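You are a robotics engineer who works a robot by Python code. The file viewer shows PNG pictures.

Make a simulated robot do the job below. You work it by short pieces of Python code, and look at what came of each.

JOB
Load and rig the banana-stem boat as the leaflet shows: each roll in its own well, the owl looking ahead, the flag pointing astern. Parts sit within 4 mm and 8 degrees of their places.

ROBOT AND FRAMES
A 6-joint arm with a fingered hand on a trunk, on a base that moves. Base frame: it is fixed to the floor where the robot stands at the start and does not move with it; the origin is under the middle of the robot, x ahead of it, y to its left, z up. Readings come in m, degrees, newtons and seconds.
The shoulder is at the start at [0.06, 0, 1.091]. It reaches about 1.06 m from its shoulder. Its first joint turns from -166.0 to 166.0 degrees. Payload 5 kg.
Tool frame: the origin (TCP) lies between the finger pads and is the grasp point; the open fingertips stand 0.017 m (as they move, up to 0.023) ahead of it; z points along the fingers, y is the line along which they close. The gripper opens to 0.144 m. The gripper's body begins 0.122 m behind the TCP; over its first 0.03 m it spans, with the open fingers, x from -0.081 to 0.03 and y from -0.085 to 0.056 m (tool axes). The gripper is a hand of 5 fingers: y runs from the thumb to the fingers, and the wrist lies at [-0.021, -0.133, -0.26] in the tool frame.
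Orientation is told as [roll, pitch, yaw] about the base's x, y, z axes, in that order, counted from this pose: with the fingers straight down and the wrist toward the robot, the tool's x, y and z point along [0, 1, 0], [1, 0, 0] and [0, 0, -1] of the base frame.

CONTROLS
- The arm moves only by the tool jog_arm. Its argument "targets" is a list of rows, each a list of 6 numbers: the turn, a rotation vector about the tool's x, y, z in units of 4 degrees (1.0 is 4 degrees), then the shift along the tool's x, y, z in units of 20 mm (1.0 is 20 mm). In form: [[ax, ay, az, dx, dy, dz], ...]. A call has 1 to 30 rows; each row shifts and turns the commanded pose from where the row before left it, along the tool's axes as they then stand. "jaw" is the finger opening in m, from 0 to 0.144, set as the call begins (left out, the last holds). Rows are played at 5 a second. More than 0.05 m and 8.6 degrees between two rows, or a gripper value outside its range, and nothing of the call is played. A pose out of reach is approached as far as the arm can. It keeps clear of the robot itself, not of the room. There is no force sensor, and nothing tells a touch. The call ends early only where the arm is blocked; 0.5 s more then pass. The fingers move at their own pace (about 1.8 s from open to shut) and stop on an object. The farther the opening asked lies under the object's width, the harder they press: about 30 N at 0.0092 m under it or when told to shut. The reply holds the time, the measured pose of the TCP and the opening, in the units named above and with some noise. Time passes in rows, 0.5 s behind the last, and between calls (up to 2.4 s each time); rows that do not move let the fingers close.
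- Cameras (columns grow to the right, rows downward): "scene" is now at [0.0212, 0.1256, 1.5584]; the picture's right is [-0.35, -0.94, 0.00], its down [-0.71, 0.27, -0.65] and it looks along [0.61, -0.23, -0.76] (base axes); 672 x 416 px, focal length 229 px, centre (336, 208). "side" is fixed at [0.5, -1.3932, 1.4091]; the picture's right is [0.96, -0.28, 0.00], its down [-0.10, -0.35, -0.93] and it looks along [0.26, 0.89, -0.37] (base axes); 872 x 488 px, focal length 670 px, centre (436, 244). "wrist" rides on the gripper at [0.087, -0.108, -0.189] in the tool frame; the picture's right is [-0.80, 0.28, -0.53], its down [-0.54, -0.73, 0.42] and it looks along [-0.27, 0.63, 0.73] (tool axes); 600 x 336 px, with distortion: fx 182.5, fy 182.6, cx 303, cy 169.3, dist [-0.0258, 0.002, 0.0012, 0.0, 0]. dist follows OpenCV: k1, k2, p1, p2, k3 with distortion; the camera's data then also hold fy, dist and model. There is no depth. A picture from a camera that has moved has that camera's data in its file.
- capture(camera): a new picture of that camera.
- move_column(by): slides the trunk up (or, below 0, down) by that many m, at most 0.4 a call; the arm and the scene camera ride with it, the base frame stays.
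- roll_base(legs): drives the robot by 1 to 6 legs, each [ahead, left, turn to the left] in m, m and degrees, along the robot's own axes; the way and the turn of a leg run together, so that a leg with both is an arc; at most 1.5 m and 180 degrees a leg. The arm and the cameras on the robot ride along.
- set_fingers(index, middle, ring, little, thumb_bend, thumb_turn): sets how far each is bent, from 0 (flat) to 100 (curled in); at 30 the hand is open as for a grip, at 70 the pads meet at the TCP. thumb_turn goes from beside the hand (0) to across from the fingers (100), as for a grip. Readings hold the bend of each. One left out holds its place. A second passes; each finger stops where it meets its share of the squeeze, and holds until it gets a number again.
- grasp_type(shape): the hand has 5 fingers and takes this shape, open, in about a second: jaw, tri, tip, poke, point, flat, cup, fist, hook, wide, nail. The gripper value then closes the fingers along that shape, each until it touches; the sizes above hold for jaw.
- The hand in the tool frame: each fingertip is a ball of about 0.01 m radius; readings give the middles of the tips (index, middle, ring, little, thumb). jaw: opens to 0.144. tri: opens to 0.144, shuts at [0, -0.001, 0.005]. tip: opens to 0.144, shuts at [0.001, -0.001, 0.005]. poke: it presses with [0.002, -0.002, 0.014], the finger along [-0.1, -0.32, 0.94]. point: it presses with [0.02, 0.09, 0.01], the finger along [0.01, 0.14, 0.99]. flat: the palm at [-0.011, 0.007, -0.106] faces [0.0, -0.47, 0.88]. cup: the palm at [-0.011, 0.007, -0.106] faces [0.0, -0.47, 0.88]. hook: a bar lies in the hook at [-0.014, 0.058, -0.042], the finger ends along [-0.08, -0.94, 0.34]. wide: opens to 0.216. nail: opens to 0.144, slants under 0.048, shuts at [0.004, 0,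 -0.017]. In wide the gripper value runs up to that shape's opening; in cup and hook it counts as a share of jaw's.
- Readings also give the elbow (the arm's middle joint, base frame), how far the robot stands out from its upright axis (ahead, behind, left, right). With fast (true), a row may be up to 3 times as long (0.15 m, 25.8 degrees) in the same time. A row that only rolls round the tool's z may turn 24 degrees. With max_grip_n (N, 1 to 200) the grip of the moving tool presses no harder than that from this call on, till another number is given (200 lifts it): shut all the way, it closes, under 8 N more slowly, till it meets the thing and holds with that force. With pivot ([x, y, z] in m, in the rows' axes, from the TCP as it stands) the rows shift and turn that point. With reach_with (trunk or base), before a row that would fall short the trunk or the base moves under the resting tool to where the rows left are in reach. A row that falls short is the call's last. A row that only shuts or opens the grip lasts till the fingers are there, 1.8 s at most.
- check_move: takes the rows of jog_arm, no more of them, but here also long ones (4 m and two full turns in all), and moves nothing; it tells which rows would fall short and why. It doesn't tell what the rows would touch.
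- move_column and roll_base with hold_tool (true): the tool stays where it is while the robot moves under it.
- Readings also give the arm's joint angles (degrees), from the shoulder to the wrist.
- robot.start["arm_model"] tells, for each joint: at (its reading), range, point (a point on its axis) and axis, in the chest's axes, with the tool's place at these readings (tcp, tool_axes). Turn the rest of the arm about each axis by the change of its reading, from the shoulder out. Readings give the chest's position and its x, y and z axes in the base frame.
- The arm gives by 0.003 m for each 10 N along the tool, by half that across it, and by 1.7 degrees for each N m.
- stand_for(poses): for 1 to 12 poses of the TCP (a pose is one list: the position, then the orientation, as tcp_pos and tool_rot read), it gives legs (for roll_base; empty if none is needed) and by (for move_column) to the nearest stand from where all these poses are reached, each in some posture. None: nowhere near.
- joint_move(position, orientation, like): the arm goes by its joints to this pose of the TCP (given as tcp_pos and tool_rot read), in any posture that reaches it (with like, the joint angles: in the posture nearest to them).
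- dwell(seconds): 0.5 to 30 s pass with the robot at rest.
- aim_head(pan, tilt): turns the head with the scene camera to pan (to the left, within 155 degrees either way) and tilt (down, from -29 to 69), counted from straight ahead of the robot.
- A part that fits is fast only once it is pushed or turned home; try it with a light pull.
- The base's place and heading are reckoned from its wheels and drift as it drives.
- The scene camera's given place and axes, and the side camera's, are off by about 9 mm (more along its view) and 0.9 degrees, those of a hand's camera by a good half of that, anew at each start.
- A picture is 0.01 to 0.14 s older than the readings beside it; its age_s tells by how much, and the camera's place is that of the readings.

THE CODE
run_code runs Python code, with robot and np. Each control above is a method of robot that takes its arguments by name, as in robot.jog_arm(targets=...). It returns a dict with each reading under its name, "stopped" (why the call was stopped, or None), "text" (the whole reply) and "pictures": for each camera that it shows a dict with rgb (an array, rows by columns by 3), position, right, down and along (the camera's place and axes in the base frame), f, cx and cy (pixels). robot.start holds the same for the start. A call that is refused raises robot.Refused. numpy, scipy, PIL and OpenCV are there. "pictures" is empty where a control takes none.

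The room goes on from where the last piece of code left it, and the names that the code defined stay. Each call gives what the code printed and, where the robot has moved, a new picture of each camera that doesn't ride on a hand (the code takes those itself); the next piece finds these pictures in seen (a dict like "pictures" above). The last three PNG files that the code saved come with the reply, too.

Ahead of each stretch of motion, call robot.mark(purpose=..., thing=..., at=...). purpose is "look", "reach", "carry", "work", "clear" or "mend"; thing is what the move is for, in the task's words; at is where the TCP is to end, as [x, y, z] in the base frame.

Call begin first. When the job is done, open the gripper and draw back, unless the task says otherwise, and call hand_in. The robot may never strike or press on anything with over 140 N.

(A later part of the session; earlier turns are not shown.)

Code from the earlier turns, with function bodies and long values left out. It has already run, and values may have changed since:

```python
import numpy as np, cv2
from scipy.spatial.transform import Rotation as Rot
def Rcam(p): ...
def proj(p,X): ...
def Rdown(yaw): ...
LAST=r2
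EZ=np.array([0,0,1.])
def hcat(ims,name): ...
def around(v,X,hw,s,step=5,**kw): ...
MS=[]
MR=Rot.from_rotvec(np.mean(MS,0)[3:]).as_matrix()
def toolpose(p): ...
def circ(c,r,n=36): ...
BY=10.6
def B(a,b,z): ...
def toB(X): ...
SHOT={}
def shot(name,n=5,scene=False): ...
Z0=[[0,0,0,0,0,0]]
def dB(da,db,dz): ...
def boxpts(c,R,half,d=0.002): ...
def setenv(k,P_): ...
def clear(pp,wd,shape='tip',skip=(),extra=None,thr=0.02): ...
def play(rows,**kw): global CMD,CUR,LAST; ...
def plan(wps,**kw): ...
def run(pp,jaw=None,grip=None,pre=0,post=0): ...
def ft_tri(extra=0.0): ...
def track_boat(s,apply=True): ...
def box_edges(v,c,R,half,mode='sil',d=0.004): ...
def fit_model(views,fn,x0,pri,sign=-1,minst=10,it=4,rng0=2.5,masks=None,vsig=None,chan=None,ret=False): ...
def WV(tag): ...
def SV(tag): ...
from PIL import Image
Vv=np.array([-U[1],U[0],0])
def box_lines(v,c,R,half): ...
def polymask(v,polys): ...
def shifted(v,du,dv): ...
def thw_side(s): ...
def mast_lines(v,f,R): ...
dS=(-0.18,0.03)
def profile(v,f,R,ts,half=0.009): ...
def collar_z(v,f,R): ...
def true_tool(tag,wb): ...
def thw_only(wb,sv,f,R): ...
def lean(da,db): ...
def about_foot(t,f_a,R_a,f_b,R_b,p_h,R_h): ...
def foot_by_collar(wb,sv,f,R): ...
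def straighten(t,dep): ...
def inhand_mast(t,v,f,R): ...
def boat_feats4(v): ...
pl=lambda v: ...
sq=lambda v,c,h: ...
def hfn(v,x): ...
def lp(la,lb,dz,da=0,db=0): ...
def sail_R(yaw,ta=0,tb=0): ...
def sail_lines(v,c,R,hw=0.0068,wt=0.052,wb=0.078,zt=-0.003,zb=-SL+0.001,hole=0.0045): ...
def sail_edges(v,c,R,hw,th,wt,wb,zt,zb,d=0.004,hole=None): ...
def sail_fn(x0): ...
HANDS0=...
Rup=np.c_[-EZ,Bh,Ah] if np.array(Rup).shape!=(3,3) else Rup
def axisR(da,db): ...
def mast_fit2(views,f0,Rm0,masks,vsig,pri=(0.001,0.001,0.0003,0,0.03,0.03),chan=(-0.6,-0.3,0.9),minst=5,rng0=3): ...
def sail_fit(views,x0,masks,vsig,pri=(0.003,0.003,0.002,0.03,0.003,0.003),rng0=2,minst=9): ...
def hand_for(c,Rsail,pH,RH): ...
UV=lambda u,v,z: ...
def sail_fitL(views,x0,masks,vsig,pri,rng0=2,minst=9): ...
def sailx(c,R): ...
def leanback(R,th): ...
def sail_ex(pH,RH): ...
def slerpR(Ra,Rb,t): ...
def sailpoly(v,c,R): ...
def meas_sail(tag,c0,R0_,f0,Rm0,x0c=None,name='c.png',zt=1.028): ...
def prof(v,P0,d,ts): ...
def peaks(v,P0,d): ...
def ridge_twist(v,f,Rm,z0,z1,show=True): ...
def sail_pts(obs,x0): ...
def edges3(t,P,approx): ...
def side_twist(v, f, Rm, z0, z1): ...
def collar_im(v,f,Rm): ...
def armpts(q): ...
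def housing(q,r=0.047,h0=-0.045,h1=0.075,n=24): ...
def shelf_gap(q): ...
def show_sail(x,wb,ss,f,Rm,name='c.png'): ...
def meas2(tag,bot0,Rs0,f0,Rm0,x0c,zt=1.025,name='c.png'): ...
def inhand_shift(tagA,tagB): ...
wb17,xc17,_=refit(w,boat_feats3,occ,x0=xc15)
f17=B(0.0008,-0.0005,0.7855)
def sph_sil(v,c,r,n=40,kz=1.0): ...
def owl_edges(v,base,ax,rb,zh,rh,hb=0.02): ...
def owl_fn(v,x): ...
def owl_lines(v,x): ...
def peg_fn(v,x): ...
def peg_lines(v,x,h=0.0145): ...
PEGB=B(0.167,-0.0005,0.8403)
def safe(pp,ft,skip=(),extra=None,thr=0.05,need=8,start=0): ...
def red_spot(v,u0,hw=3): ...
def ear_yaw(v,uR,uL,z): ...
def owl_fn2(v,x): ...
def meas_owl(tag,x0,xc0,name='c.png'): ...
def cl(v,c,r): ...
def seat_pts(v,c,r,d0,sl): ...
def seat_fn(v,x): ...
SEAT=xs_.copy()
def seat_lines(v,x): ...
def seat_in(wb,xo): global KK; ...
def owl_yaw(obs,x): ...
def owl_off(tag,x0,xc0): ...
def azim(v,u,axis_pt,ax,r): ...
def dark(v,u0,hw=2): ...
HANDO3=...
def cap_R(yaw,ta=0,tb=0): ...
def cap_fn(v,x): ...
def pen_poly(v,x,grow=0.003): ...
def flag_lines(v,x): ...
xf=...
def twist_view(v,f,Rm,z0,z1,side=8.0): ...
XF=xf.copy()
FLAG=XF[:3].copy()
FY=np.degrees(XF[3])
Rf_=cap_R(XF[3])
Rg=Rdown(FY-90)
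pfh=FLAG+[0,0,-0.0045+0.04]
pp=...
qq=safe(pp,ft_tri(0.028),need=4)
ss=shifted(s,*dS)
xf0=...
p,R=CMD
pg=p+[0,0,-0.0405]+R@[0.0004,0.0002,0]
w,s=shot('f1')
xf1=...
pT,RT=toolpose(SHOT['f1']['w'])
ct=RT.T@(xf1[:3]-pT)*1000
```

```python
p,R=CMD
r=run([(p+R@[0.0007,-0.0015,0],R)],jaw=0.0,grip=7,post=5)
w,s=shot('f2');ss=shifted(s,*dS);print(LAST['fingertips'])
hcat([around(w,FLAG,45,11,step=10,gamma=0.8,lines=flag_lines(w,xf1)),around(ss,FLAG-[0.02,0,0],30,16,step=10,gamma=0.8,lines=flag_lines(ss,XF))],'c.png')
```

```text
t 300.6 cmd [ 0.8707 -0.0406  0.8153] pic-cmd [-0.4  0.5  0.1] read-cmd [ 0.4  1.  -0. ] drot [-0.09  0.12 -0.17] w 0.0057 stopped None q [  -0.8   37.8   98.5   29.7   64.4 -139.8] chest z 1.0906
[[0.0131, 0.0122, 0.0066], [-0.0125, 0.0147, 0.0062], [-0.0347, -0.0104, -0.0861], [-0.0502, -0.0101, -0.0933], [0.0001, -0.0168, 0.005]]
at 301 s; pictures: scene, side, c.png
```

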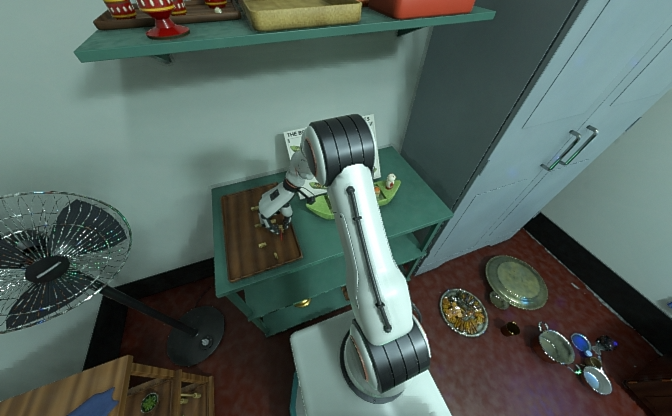

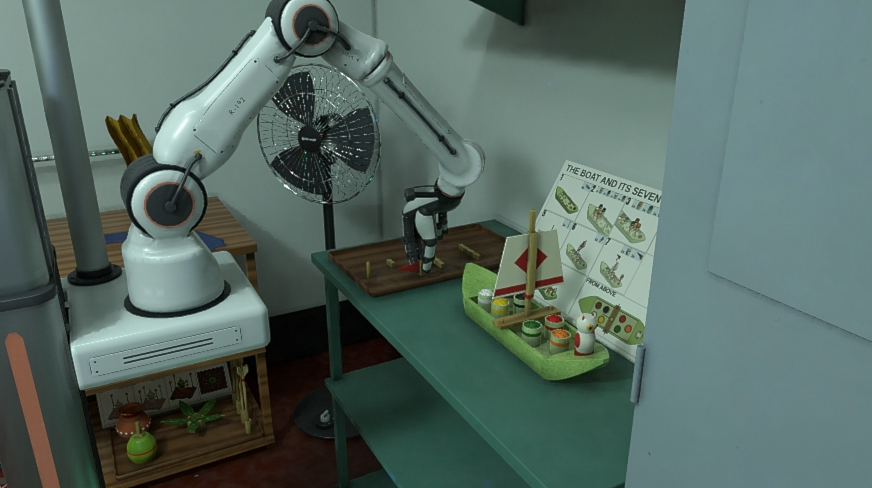

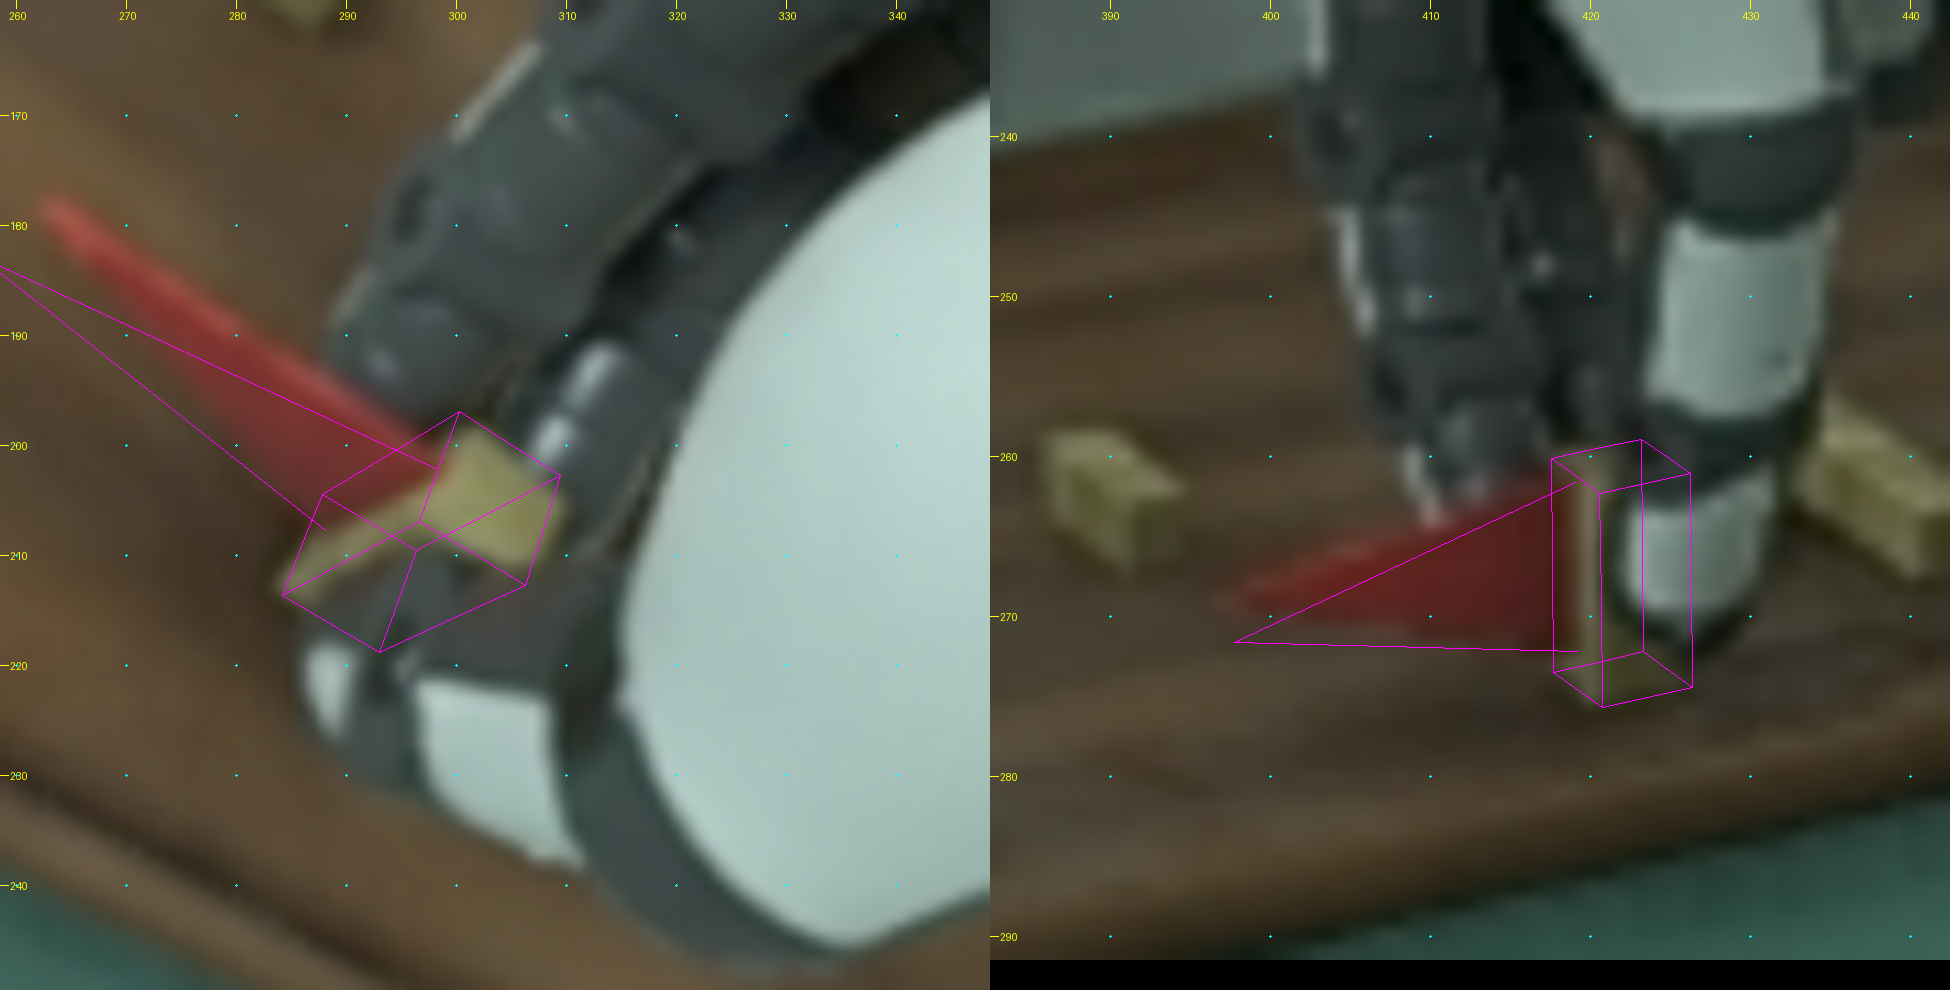

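```python
def flag_fn(v,x):
    c=x[:3];R=cap_R(*x[3:6]);hw,h,tx,tz,z0,z1,th=x[6:13];cam=R.T@(v['position']-c)
    X,T=box_edges(v,c-R[:,2]*h/2,R,(hw,hw,h/2),'sil',0.0012);L=(X-c)@R
    key=id(v)
    if key not in KF or len(KF[key])!=len(X):
        # drop the cap's edges that lie against or behind the pennant
        t=(0-cam[1])/(L[:,1]-cam[1]+1e-12);P=cam+t[:,None]*(L-cam);fr=(P[:,0]-hw)/(tx-hw)
        KF[key]=~((t<1.0)&(fr>-0.03)&(fr<1)&(P[:,2]<z0+(tz-z0)*fr+0.002)&(P[:,2]>z1+(tz-z1)*fr-0.002))
    k=KF[key];Xs=[X[k]];Ts=[T[k]]
    for zr,sg in((z0,1),(z1,-1)):
        a=np.array([hw,0,zr]);b=np.array([tx,0,tz]);t=(b-a)/np.linalg.norm(b-a);out=np.array([-t[2],0,t[0]])*sg
        side=np.sign(cam[1])*(-1 if out@(cam-(a+b)/2)>0 else 1);tt=np.linspace(0.14,0.8,22)
        Xs.append(c+(a+tt[:,None]*(b-a)+[0,side*th,0])@R.T);Ts.append(np.tile(R@t,(22,1)))
    return np.vstack(Xs),np.vstack(Ts)
def flag_lines(v,x):
    c=x[:3];R=cap_R(*x[3:6]);hw,h,tx,tz,z0,z1,th=x[6:13]
    return box_lines(v,c-R[:,2]*h/2,R,(hw,hw,h/2))+[proj(v,c+np.array([[hw,s_*th,z0],[tx,s_*th,tz],[hw,s_*th,z1]])@R.T) for s_ in(-1,1)]
KF={};sfree=shifted(SV('o8'),*dS)
vf=[WV('f0'),WV('f1'),WV('br2_in2'),WV('or_pre'),WV('rd_pre'),sfree]
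xg=np.r_[XF,0.0615,-0.014,-0.001,-0.027,0.0012]
xg,shg=fit_model(vf,flag_fn,xg,[0.002,0.002,0.001,0.03,0.001,0.001,0.0005,0.001,0.003,0.002,0.002,0.002,0.0005],sign=0,minst=9,it=6,rng0=2,vsig=[0.001]*5+[0.0006],masks=[polymask(vf[0],HANDO3),polymask(vf[1],HANDS0),None,None,None,None])
FG=xg[6:].copy();print(np.degrees(xg[3]))
HANDF=[[(287,193),(292,170),(305,160),(330,120),(600,120),(600,336),(340,262),(313,243),(300,236),(288,232),(283,222),(285,215),(293,208.5),(300,208),(306,211.5),(312,211),(312,204),(303,196),(297,197.5)]]
def flag_fit(views,x0,masks,vsig,pri=(0.003,0.003,0.002,0.08,0.04,0.04),rng0=2.5):
    global KF
    KF={};return fit_model(views,flag_fn,np.r_[x0[:6],FG],list(pri)+[0]*7,sign=0,minst=9,it=6,rng0=rng0,masks=masks,vsig=vsig)
x0_=xf1.copy();x0_[3]-=np.radians(9)
xf2,shf2=flag_fit([w,ss],x0_,[polymask(w,HANDF),lambda v,X:proj(v,X)[:,0]<409],[0.0001,0.001],pri=(0.003,0.003,0.0007,0.08,0.04,0.04))
pT,RT=toolpose(SHOT['f2']['w']);pHf=RT.T@(xf2[:3]-pT);RHf=RT.T@cap_R(*xf2[3:6]);print('in tool',pHf*1000,np.degrees(xf2[3:6]))
hcat([around(vf[1],FLAG,42,8,step=0,gamma=0.8,lines=flag_lines(vf[1],np.r_[xg[:3]+shg[1],xg[3:]])),around(w,FLAG,42,8,step=0,gamma=0.8,lines=flag_lines(w,xf2)),around(ss,FLAG-[0.02,0,0],24,13,step=0,gamma=0.8,lines=flag_lines(ss,np.r_[xf2[:3]+shf2[1],xf2[3:]]))],'c.png')
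# mast now: side view plus the close wrist views
v0=shifted(SV('f0'),*dS)
fS2,RS2=mast_fit2([wb17,v0],f17,axisR(1.0,0.001)@Rup,[lambda v,X:(X[:,2]>0.999)&(X[:,2]<1.03),lambda v,X:(X[:,2]>0.997)&(X[:,2]<1.028)],[0.0001,0.0002],chan=None,minst=6,rng0=2,pri=(0.0005,0.0005,0.0002,0,0.015,0.015))
hcat([around(wb17,B(0.004,0,1.02),25,18,step=0,gamma=0.7,lines=mast_lines(wb17,fS2,RS2)),around(v0,B(0.004,0,1.02),18,24,step=5,lines=mast_lines(v0,fS2,RS2))],'b.png')
```

```text
fit [ 0.8712 -0.0394  0.8203  3.3633 -0.0001 -0.0003  0.0073  0.0331  0.0601 -0.0138  0.0006 -0.0279  0.001 ] sd [0.0004 0.0005 0.0005 0.0018 0.001  0.001  0.     0.0002 0.0009 0.0003 0.0003 0.0003 0.    ] n [120, 90, 112, 145, 136, 113] res 0.1 view shifts [[-0.7, -0.4, 0.1], [-1.2, -0.2, -0.1], [-0.4, 0.2, 0.0], [0.9, 0.5, 0.0], [0.4, -0.1, -0.1], [0.3, -0.1, 0.0]]
192.70327368252524
  fit [ 0.8712 -0.0412  0.8203  3.1733  0.0193  0.0244  0.0073  0.0331  0.0601 -0.0138  0.0006 -0.0279  0.001 ] sd [0.0004 0.0005 0.0006 0.0102 0.0159 0.0119] n [55, 20] res 0.09 view shifts [[0.0, -0.0, -0.0], [0.1, 0.2, 0.6]]
in tool [-0.6661 -1.2592 -4.8623] [181.8181   1.1074   1.3979]
  fit [ 0.      0.      0.      0.     -0.0079 -0.0029] sd [0.0005 0.0005 0.0002 0.004  0.0025] n [24, 30] res 0.08 view shifts [[0.0, 0.0, 0.0], [0.0, -0.0, -0.0]]
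  foot [  0.56  -0.38 785.5 ] lean a,b deg [0.55 0.17] thwart [  0.97  -0.26 827.7 ] top [   2.94    0.34 1033.5 ]
at 301 s; pictures: c.png, b.png
```

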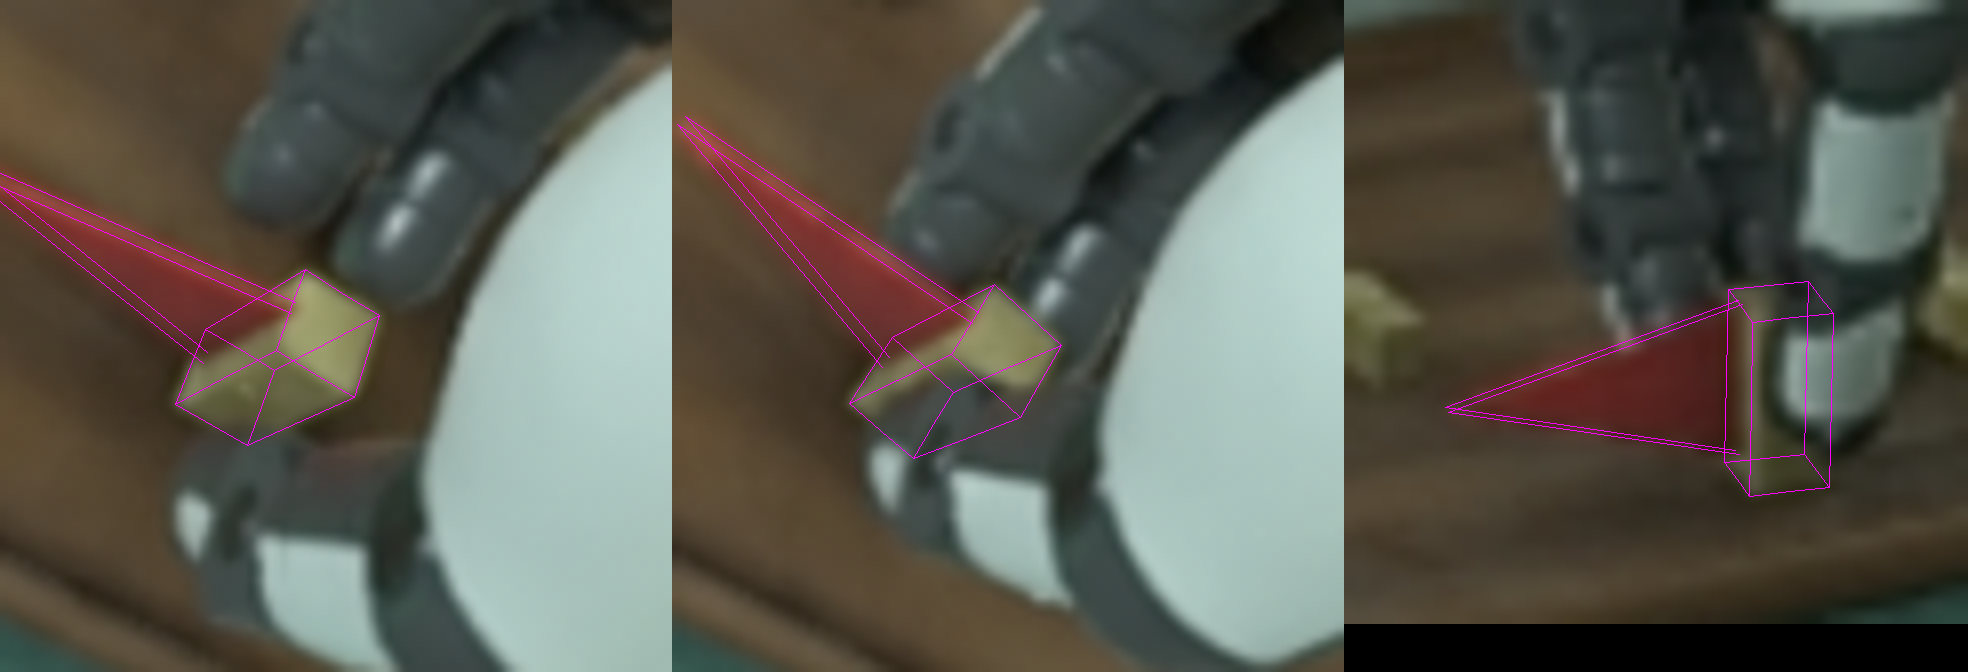

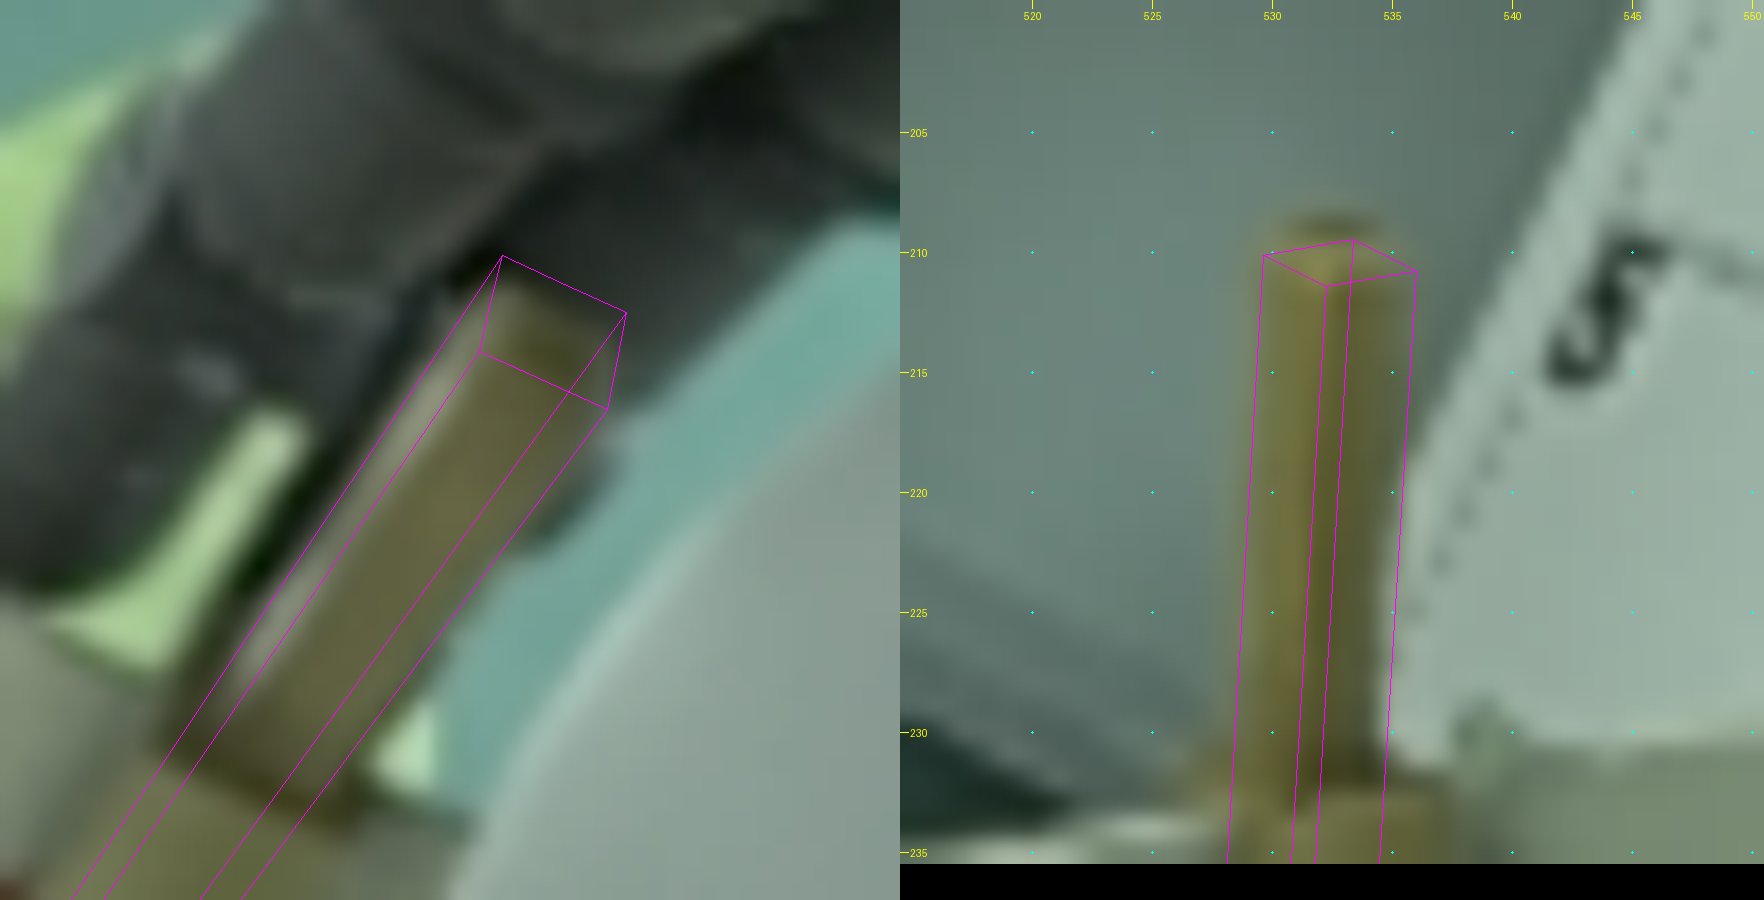

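```python
CH=FG[1];MT=fS2-RS2[:,0]*0.251
Rfd=cap_R(np.radians(BY+90+3))
phf,Rhf=hand_for(MT+[0,0,0.010+CH],Rfd,pHf,RHf)
exf={'cap':(*(pHf+RHf@[0,0,-CH+0.008]),0.009),'pen':(*(pHf+RHf@[0.058,0,-0.014]),0.003),'pen2':(*(pHf+RHf@[0.03,0,-0.018]),0.005)}
ftf=np.array(LAST['fingertips']);p,R=CMD
setenv('mast',np.vstack([boxpts(fS2-RS2[:,0]*0.1255,RS2,(0.1255,0.004,0.004),0.002),boxpts(fS2-RS2[:,0]*0.148,RS2,(0.06,0.007,0.007),0.002)]))
pp=plan([(p+[0,0,0.07],slerpR(R,Rhf,0.05)),(phf+dB(-0.085,-0.025,0.012),slerpR(R,Rhf,0.88)),(phf+[0,0,0.004],Rhf)],vmax=0.036,wmax=7,blend=0.05,v0=0.2,vend=0.12)+[(phf,Rhf)]
qq=safe(pp,ftf,skip=('flag',),extra=exf,thr=0.06,need=5,start=2);print(len(pp),np.array([toB(x[0]) for x in pp])[-6:])
robot.mark(purpose='carry',thing='flag',at=(phf-[0,0,0.028]).tolist())
r=run(pp,post=1)
w,s=shot('f3');ss=shifted(s,*dS);print(LAST['fingertips']);print(track_boat(s))
pT,RT=toolpose(SHOT['f3']['w'])
def flagx(c,R):
    x=sailx(c,R)[:6];return np.r_[x,FG]
xf3=flagx(pT+RT@pHf,RT@RHf)
Image.fromarray(w['rgb'].astype(np.uint8)).resize((1500,840),Image.BICUBIC).save('a.png')
hcat([around(w,MT,35,14,step=10,gamma=0.8,lines=flag_lines(w,xf3)+mast_lines(w,fS2,RS2)),around(ss,MT+[0,0,0.015],35,14,step=10,lines=flag_lines(ss,xf3)+mast_lines(ss,fS2,RS2))],'c.png')
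```

```text
rows 18 q end [ 28.  14.  94.  15.  56. -72.] min [  -1.    8.   93.   15.   56. -139.] max [ 28.  37. 106.  29.  68. -72.] err 0.1 sv 10.3 step 7.1
shelf gap 73.0 {'sail': (55.5, 'cap', 15), 'mast': (9.0, 'cap', 15)}
18 [[-0.0647 -0.0177  1.0821]
 [-0.0382 -0.0105  1.0825]
 [-0.0181 -0.0046  1.0806]
 [-0.0046 -0.0007  1.0794]
 [ 0.0021  0.0013  1.0787]
 [ 0.0021  0.0013  1.0747]]
t 305.3 cmd [ 0.9847 -0.3697  1.0747] pic-cmd [ 636.3 -669.9 1234.2] read-cmd [-0.8  0.7 -0.1] drot [-0.21  0.2   0.09] w 0.0082 stopped None q [ 28.4  13.6  93.8  14.9  56.3 -72.2] chest z 1.0907
[[0.0119, 0.0127, 0.0043], [-0.0114, 0.0132, 0.0063], [-0.0364, -0.0062, -0.0935], [-0.0533, -0.0074, -0.1001], [0.0003, -0.0158, 0.003]]
boat moved (mm, mm, deg) [ 0.61  2.2  -0.25] res 0.6
[ 0.6131  2.1989 -0.2453]
at 305 s; pictures: scene, side, a.png, c.png
```

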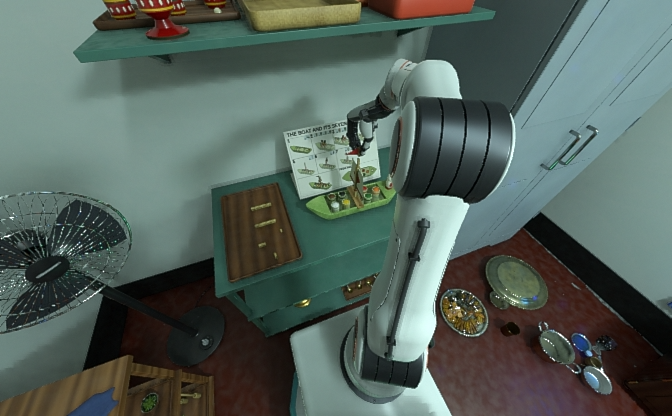

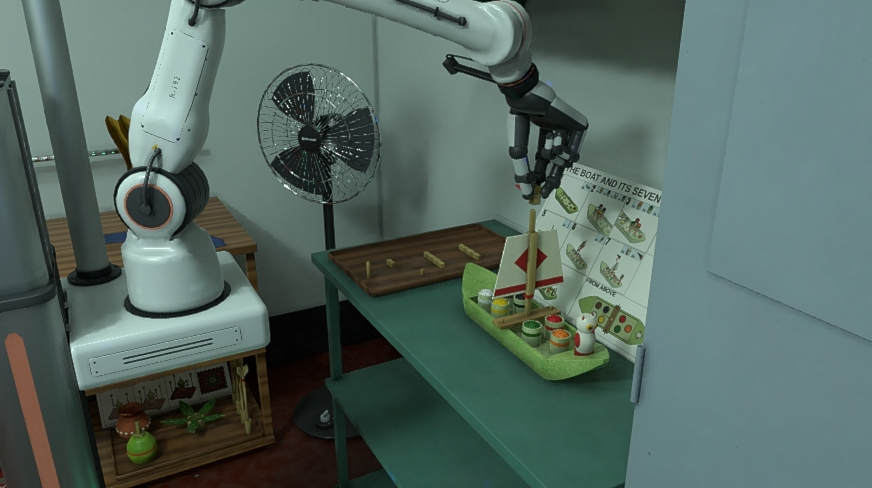

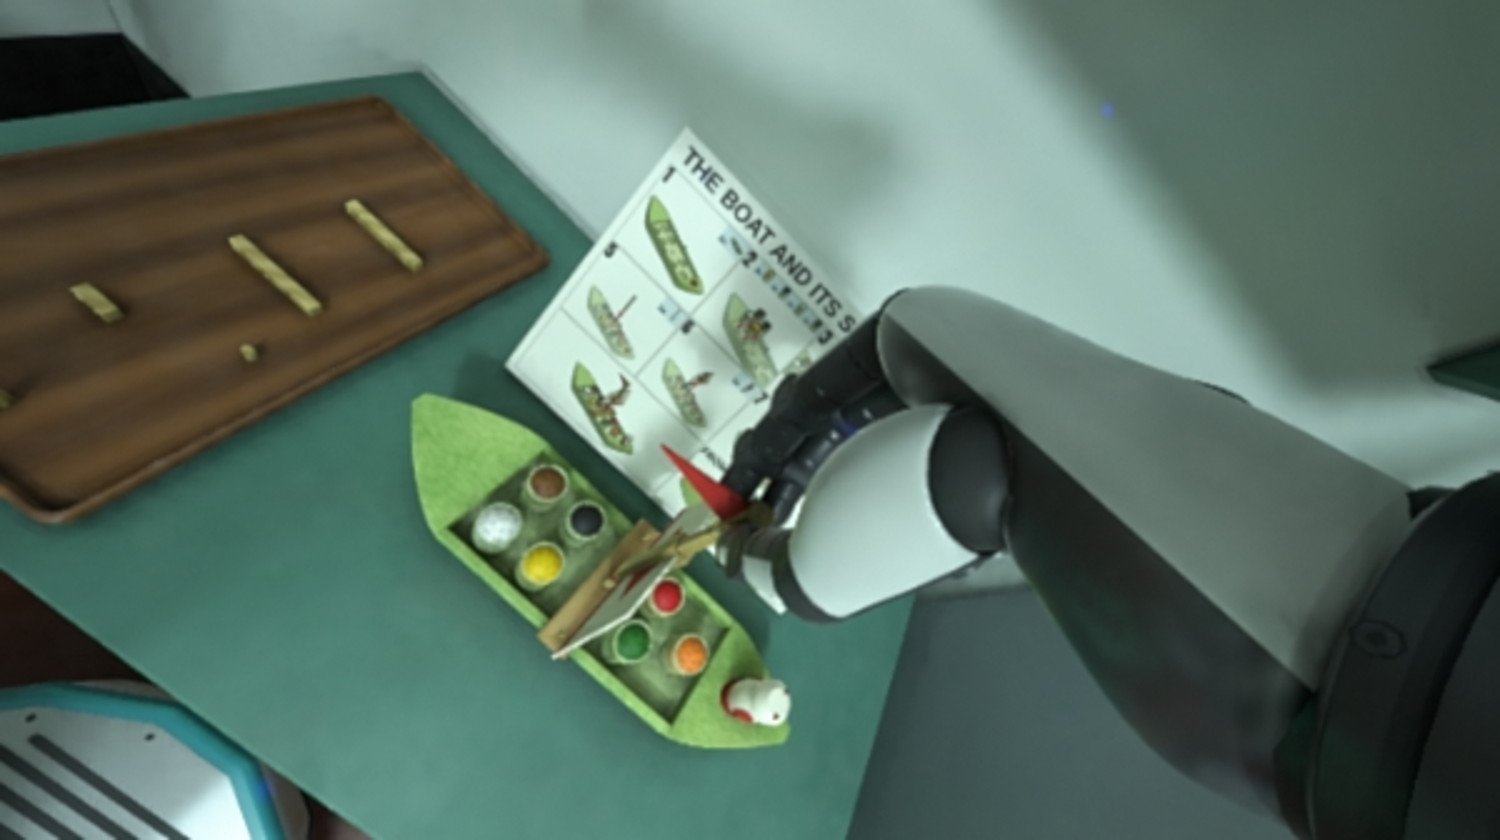

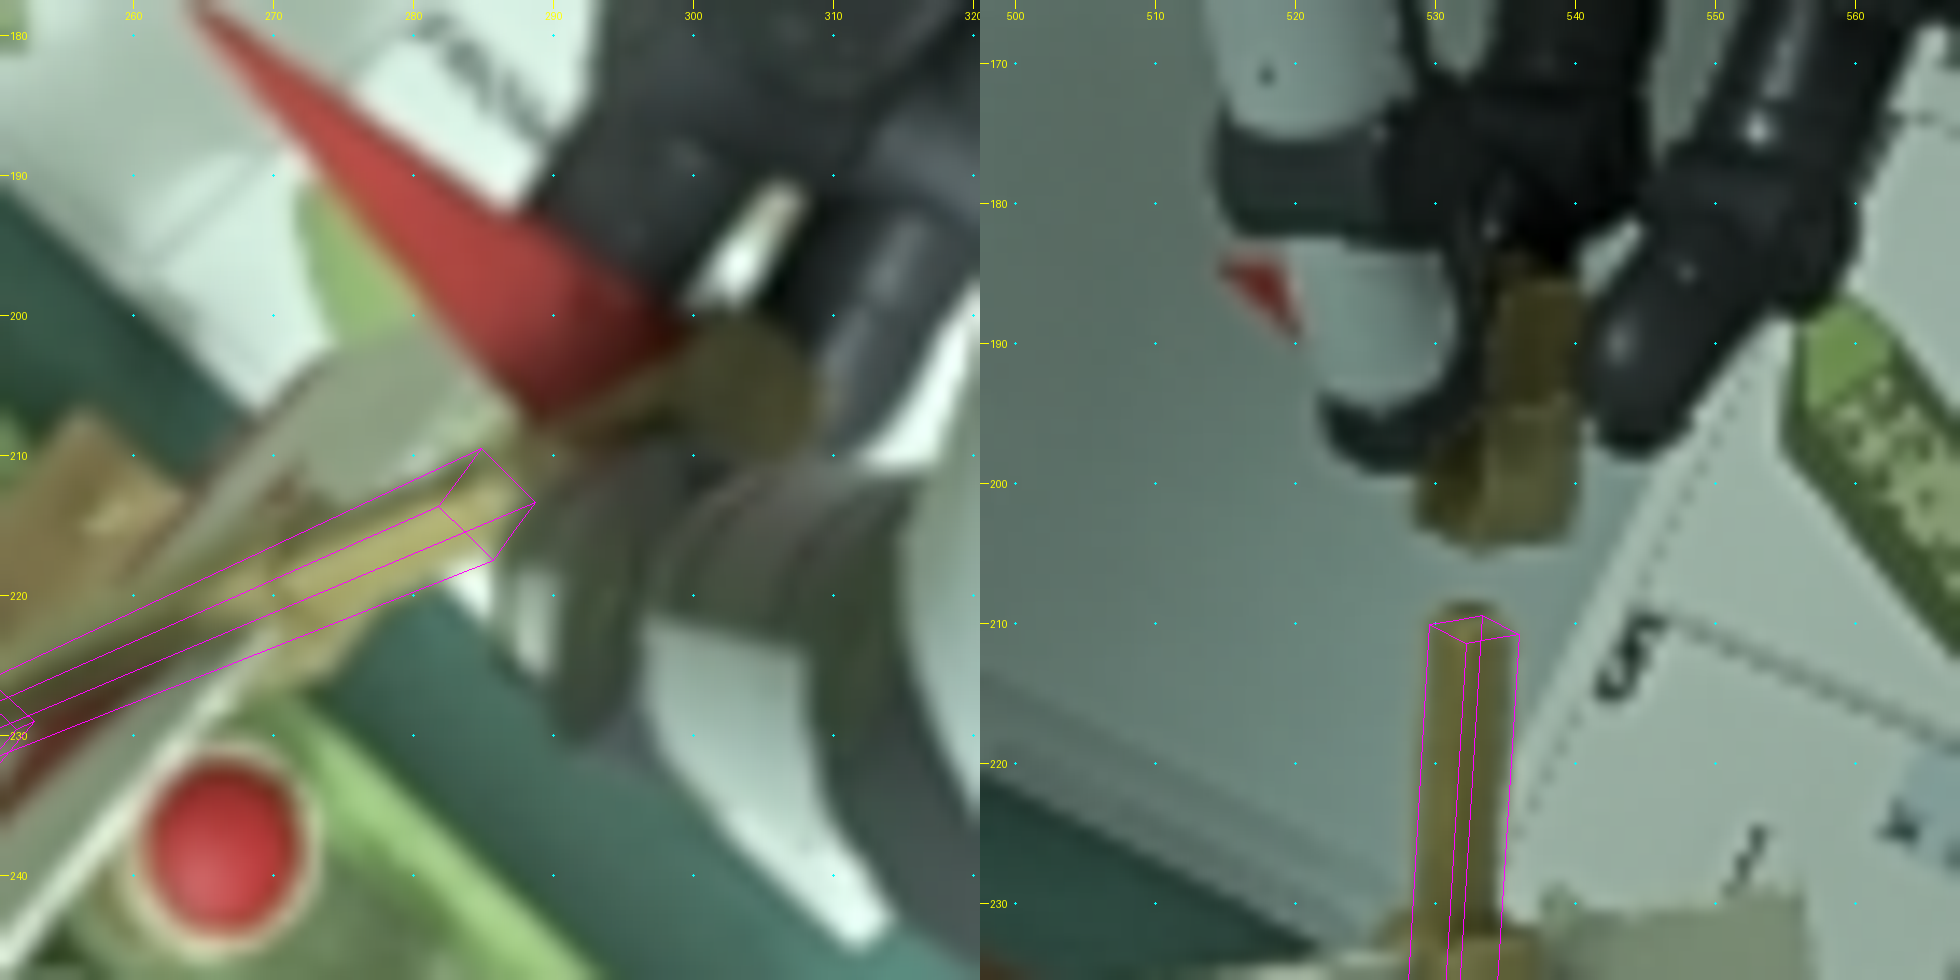

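```python
import inspect
MTOP=MT.copy()
A=np.array(MS);print(A.shape,A.mean(0),A.std(0))
print(Rot.from_matrix(MR).as_rotvec())
w=SHOT['f3']['w'];R_=Rcam(w)@MR.T
print('from cmd',R_.T@(w['position']-CMD[0]))
for k in ['f0','f1','f2','f3']:
    r=SHOT[k]['r'];w=SHOT[k]['w'];R_=Rcam(w)@MR.T;print(k,R_.T@(w['position']-np.array(r['tcp_pos'])))
print(np.cumsum(A[:,:3],0)[[10,20,50,100,200]]/np.array([11,21,51,101,201])[:,None])
```

```text
(254, 6) [ 0.0868 -0.1081 -0.1885 -0.6096  0.7993  2.4773] [0.0057 0.0014 0.0019 0.028  0.0257 0.083 ]
[-0.6105  0.7992  2.4827]
from cmd [ 0.0864 -0.1088 -0.1894]
f0 [ 0.0884 -0.1089 -0.1896]
f1 [ 0.0876 -0.1076 -0.1886]
f2 [ 0.0881 -0.1084 -0.1888]
f3 [ 0.0854 -0.1083 -0.1895]
[[ 0.0874 -0.1082 -0.1884]
 [ 0.0874 -0.1084 -0.1884]
 [ 0.0874 -0.1084 -0.1886]
 [ 0.0874 -0.1084 -0.1885]
 [ 0.0868 -0.1082 -0.1885]]
at 305 s; pictures: none, as the robot has not moved
```

```python
MT=np.median(A[:,:3],0);print(MT)
for k in ['f1','f2','f3']:
    print(k,toolpose(SHOT[k]['w'])[0],SHOT[k]['r']['tcp_pos'],np.array(SHOT[k]['r']['fingertips']).round(4).tolist())
print(CMD[0],pHf,RHf,FG,CH)
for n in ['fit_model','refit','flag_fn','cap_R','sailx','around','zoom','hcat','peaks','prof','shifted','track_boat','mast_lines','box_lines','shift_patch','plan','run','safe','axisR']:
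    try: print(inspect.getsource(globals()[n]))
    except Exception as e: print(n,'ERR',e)
print(dS)
```

```text
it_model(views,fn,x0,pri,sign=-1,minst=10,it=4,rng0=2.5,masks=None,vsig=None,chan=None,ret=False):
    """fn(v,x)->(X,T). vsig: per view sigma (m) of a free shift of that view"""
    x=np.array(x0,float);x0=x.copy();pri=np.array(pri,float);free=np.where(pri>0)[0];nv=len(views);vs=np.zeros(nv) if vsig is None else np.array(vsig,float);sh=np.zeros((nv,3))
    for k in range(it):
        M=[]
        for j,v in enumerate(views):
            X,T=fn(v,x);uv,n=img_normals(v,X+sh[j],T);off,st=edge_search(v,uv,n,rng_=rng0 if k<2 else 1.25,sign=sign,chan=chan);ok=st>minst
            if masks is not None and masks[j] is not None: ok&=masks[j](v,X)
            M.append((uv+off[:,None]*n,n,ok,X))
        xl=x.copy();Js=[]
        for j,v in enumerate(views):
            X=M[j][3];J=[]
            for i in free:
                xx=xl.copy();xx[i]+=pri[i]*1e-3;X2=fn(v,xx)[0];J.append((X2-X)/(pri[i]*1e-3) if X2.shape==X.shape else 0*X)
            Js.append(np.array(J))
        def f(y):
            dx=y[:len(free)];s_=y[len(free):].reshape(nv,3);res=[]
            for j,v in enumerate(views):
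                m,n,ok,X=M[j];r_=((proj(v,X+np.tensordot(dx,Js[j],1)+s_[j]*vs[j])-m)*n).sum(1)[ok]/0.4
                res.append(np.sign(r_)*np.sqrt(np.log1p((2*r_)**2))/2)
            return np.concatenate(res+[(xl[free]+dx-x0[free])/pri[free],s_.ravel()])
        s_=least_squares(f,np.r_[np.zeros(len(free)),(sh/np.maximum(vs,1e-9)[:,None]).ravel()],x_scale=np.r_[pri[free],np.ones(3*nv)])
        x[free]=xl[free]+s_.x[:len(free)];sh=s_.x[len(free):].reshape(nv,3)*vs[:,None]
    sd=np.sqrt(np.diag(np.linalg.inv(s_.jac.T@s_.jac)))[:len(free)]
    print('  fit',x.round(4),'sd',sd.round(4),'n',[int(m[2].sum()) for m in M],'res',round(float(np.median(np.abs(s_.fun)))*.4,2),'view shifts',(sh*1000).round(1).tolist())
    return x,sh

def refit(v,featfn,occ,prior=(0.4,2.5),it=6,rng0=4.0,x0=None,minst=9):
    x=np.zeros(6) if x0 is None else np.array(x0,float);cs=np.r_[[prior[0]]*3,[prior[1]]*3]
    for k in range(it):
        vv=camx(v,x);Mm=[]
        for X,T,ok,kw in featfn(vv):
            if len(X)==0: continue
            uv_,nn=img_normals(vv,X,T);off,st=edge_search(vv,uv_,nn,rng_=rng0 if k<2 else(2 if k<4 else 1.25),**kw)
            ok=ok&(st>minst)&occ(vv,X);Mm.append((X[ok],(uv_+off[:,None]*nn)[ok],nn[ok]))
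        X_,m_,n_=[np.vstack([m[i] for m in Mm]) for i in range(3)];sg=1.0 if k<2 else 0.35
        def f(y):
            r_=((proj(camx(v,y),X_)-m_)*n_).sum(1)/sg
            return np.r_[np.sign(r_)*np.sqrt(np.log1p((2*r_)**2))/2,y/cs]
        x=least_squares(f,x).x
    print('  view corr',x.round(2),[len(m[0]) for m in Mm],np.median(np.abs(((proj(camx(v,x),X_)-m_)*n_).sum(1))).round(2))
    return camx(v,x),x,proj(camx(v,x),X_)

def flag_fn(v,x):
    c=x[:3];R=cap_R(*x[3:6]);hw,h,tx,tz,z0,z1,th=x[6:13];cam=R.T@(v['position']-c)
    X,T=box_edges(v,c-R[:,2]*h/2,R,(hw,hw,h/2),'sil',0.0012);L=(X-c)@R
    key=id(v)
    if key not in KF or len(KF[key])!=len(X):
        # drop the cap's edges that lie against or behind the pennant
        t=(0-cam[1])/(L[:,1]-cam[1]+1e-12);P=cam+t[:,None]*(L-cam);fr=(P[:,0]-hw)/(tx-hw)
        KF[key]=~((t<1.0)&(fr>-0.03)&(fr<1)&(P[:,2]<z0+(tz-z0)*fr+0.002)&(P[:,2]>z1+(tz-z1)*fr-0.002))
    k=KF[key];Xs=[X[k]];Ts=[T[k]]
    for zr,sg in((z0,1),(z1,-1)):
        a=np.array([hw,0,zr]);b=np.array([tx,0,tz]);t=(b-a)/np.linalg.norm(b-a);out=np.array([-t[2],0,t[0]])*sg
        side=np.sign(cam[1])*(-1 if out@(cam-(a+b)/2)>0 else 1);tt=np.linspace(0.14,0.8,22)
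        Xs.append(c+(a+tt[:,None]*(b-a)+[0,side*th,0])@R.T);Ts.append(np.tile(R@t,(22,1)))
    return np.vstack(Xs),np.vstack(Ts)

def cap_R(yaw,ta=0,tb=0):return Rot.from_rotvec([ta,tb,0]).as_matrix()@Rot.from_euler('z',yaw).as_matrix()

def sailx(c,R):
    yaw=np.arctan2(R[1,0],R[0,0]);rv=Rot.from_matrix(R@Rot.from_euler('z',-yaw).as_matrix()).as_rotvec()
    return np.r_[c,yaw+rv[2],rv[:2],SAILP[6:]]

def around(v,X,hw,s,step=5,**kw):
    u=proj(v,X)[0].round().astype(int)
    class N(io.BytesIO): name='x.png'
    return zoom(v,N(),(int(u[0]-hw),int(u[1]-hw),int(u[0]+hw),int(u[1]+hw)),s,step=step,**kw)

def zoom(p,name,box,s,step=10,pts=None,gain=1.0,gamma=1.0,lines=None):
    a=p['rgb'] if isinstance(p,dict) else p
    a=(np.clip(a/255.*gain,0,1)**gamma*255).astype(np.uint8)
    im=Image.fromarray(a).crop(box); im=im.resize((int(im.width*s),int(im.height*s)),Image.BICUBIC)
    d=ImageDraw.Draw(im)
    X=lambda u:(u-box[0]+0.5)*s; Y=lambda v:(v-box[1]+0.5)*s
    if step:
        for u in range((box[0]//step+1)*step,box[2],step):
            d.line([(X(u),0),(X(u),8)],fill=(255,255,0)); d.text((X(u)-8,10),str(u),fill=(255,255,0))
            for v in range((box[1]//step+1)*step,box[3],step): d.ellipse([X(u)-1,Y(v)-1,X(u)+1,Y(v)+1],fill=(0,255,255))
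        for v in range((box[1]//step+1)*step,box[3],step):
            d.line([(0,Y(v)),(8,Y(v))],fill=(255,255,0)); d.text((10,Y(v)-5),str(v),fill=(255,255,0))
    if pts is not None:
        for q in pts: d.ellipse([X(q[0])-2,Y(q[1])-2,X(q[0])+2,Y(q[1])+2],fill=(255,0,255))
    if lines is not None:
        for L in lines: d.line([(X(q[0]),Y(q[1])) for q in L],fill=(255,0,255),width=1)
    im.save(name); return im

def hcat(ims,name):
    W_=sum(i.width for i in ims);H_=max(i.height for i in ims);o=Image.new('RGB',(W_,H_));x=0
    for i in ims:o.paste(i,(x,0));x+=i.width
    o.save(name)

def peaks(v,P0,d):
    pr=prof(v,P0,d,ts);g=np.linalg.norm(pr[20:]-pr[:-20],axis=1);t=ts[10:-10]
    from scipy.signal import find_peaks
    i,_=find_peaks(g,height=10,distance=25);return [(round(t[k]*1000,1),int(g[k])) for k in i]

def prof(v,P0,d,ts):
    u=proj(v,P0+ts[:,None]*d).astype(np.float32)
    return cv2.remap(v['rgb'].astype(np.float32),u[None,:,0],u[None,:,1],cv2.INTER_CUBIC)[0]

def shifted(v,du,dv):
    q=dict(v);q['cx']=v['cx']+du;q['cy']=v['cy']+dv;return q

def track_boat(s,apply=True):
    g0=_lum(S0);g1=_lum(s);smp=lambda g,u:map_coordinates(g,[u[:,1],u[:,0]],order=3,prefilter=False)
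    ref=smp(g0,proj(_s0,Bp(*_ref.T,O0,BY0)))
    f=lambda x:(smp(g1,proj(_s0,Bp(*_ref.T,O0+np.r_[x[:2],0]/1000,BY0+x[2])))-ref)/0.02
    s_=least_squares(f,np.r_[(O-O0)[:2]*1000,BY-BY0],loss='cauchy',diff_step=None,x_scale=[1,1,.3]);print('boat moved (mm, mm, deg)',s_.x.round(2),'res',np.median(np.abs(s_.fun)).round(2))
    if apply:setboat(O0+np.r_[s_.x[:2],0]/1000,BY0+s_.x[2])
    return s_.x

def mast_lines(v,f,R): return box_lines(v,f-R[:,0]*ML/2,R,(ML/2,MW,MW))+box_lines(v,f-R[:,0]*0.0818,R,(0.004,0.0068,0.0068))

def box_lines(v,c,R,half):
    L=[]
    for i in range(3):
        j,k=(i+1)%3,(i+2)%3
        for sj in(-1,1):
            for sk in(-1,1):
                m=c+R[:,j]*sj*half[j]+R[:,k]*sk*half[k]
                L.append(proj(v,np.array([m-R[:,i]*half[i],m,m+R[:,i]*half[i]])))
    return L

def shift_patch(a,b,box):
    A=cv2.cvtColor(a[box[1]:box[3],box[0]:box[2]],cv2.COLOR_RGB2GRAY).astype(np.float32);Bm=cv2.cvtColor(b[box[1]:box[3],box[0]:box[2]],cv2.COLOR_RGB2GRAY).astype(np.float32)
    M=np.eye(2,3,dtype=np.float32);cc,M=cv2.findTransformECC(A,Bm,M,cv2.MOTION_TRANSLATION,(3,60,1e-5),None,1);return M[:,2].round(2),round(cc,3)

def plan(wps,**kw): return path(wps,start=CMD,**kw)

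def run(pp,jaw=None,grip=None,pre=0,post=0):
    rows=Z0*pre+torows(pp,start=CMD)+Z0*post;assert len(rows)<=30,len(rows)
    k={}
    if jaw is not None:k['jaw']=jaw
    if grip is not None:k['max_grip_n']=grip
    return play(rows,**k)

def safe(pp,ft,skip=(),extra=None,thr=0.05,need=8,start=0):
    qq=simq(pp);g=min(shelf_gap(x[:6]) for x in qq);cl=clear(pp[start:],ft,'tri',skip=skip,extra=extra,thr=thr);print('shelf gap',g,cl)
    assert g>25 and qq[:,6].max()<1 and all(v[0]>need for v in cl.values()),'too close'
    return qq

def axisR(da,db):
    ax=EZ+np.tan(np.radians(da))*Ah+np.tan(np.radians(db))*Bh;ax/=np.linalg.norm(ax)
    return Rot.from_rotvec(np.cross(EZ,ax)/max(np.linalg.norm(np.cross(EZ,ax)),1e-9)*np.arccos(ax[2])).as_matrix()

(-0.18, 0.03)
at 305 s; pictures: none, as the robot has not moved
```

```python
print(MT,CMD[0],toolpose(SHOT['f3']['w'])[0],pHf,FG,CH)
w=WV('f3');s=shifted(SV('f3'),*dS)
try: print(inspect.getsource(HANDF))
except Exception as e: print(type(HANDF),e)
x0=flagx(CMD[0]+CMD[1]@pHf,CMD[1]@RHf);print(x0)
print('mast top',MTOP,toB(MTOP))
im1=around(w,MTOP+[0,0,0.02],45,10,step=10,lines=flag_lines(w,x0)+mast_lines(w,fS2,RS2))
im2=around(s,MTOP+[0,0,0.02],30,15,step=5,lines=flag_lines(s,x0)+mast_lines(s,fS2,RS2))
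hcat([im1,im2],'a.png')
im1=around(w,MTOP+[0,0,0.02],45,10,step=0)
im2=around(s,MTOP+[0,0,0.02],30,15,step=0)
hcat([im1,im2],'b.png')
Image.fromarray(w['rgb']).resize((1800,1008),Image.BICUBIC).save('c.png')
```

```text
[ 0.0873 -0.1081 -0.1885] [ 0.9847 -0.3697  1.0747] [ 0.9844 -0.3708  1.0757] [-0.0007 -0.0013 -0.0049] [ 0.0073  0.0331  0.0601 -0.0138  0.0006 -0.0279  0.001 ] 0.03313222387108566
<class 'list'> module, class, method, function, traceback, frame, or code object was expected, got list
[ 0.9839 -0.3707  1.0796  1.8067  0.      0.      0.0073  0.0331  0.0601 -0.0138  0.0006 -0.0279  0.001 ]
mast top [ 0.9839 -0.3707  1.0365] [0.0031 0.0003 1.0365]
at 305 s; pictures: a.png, b.png, c.png
```

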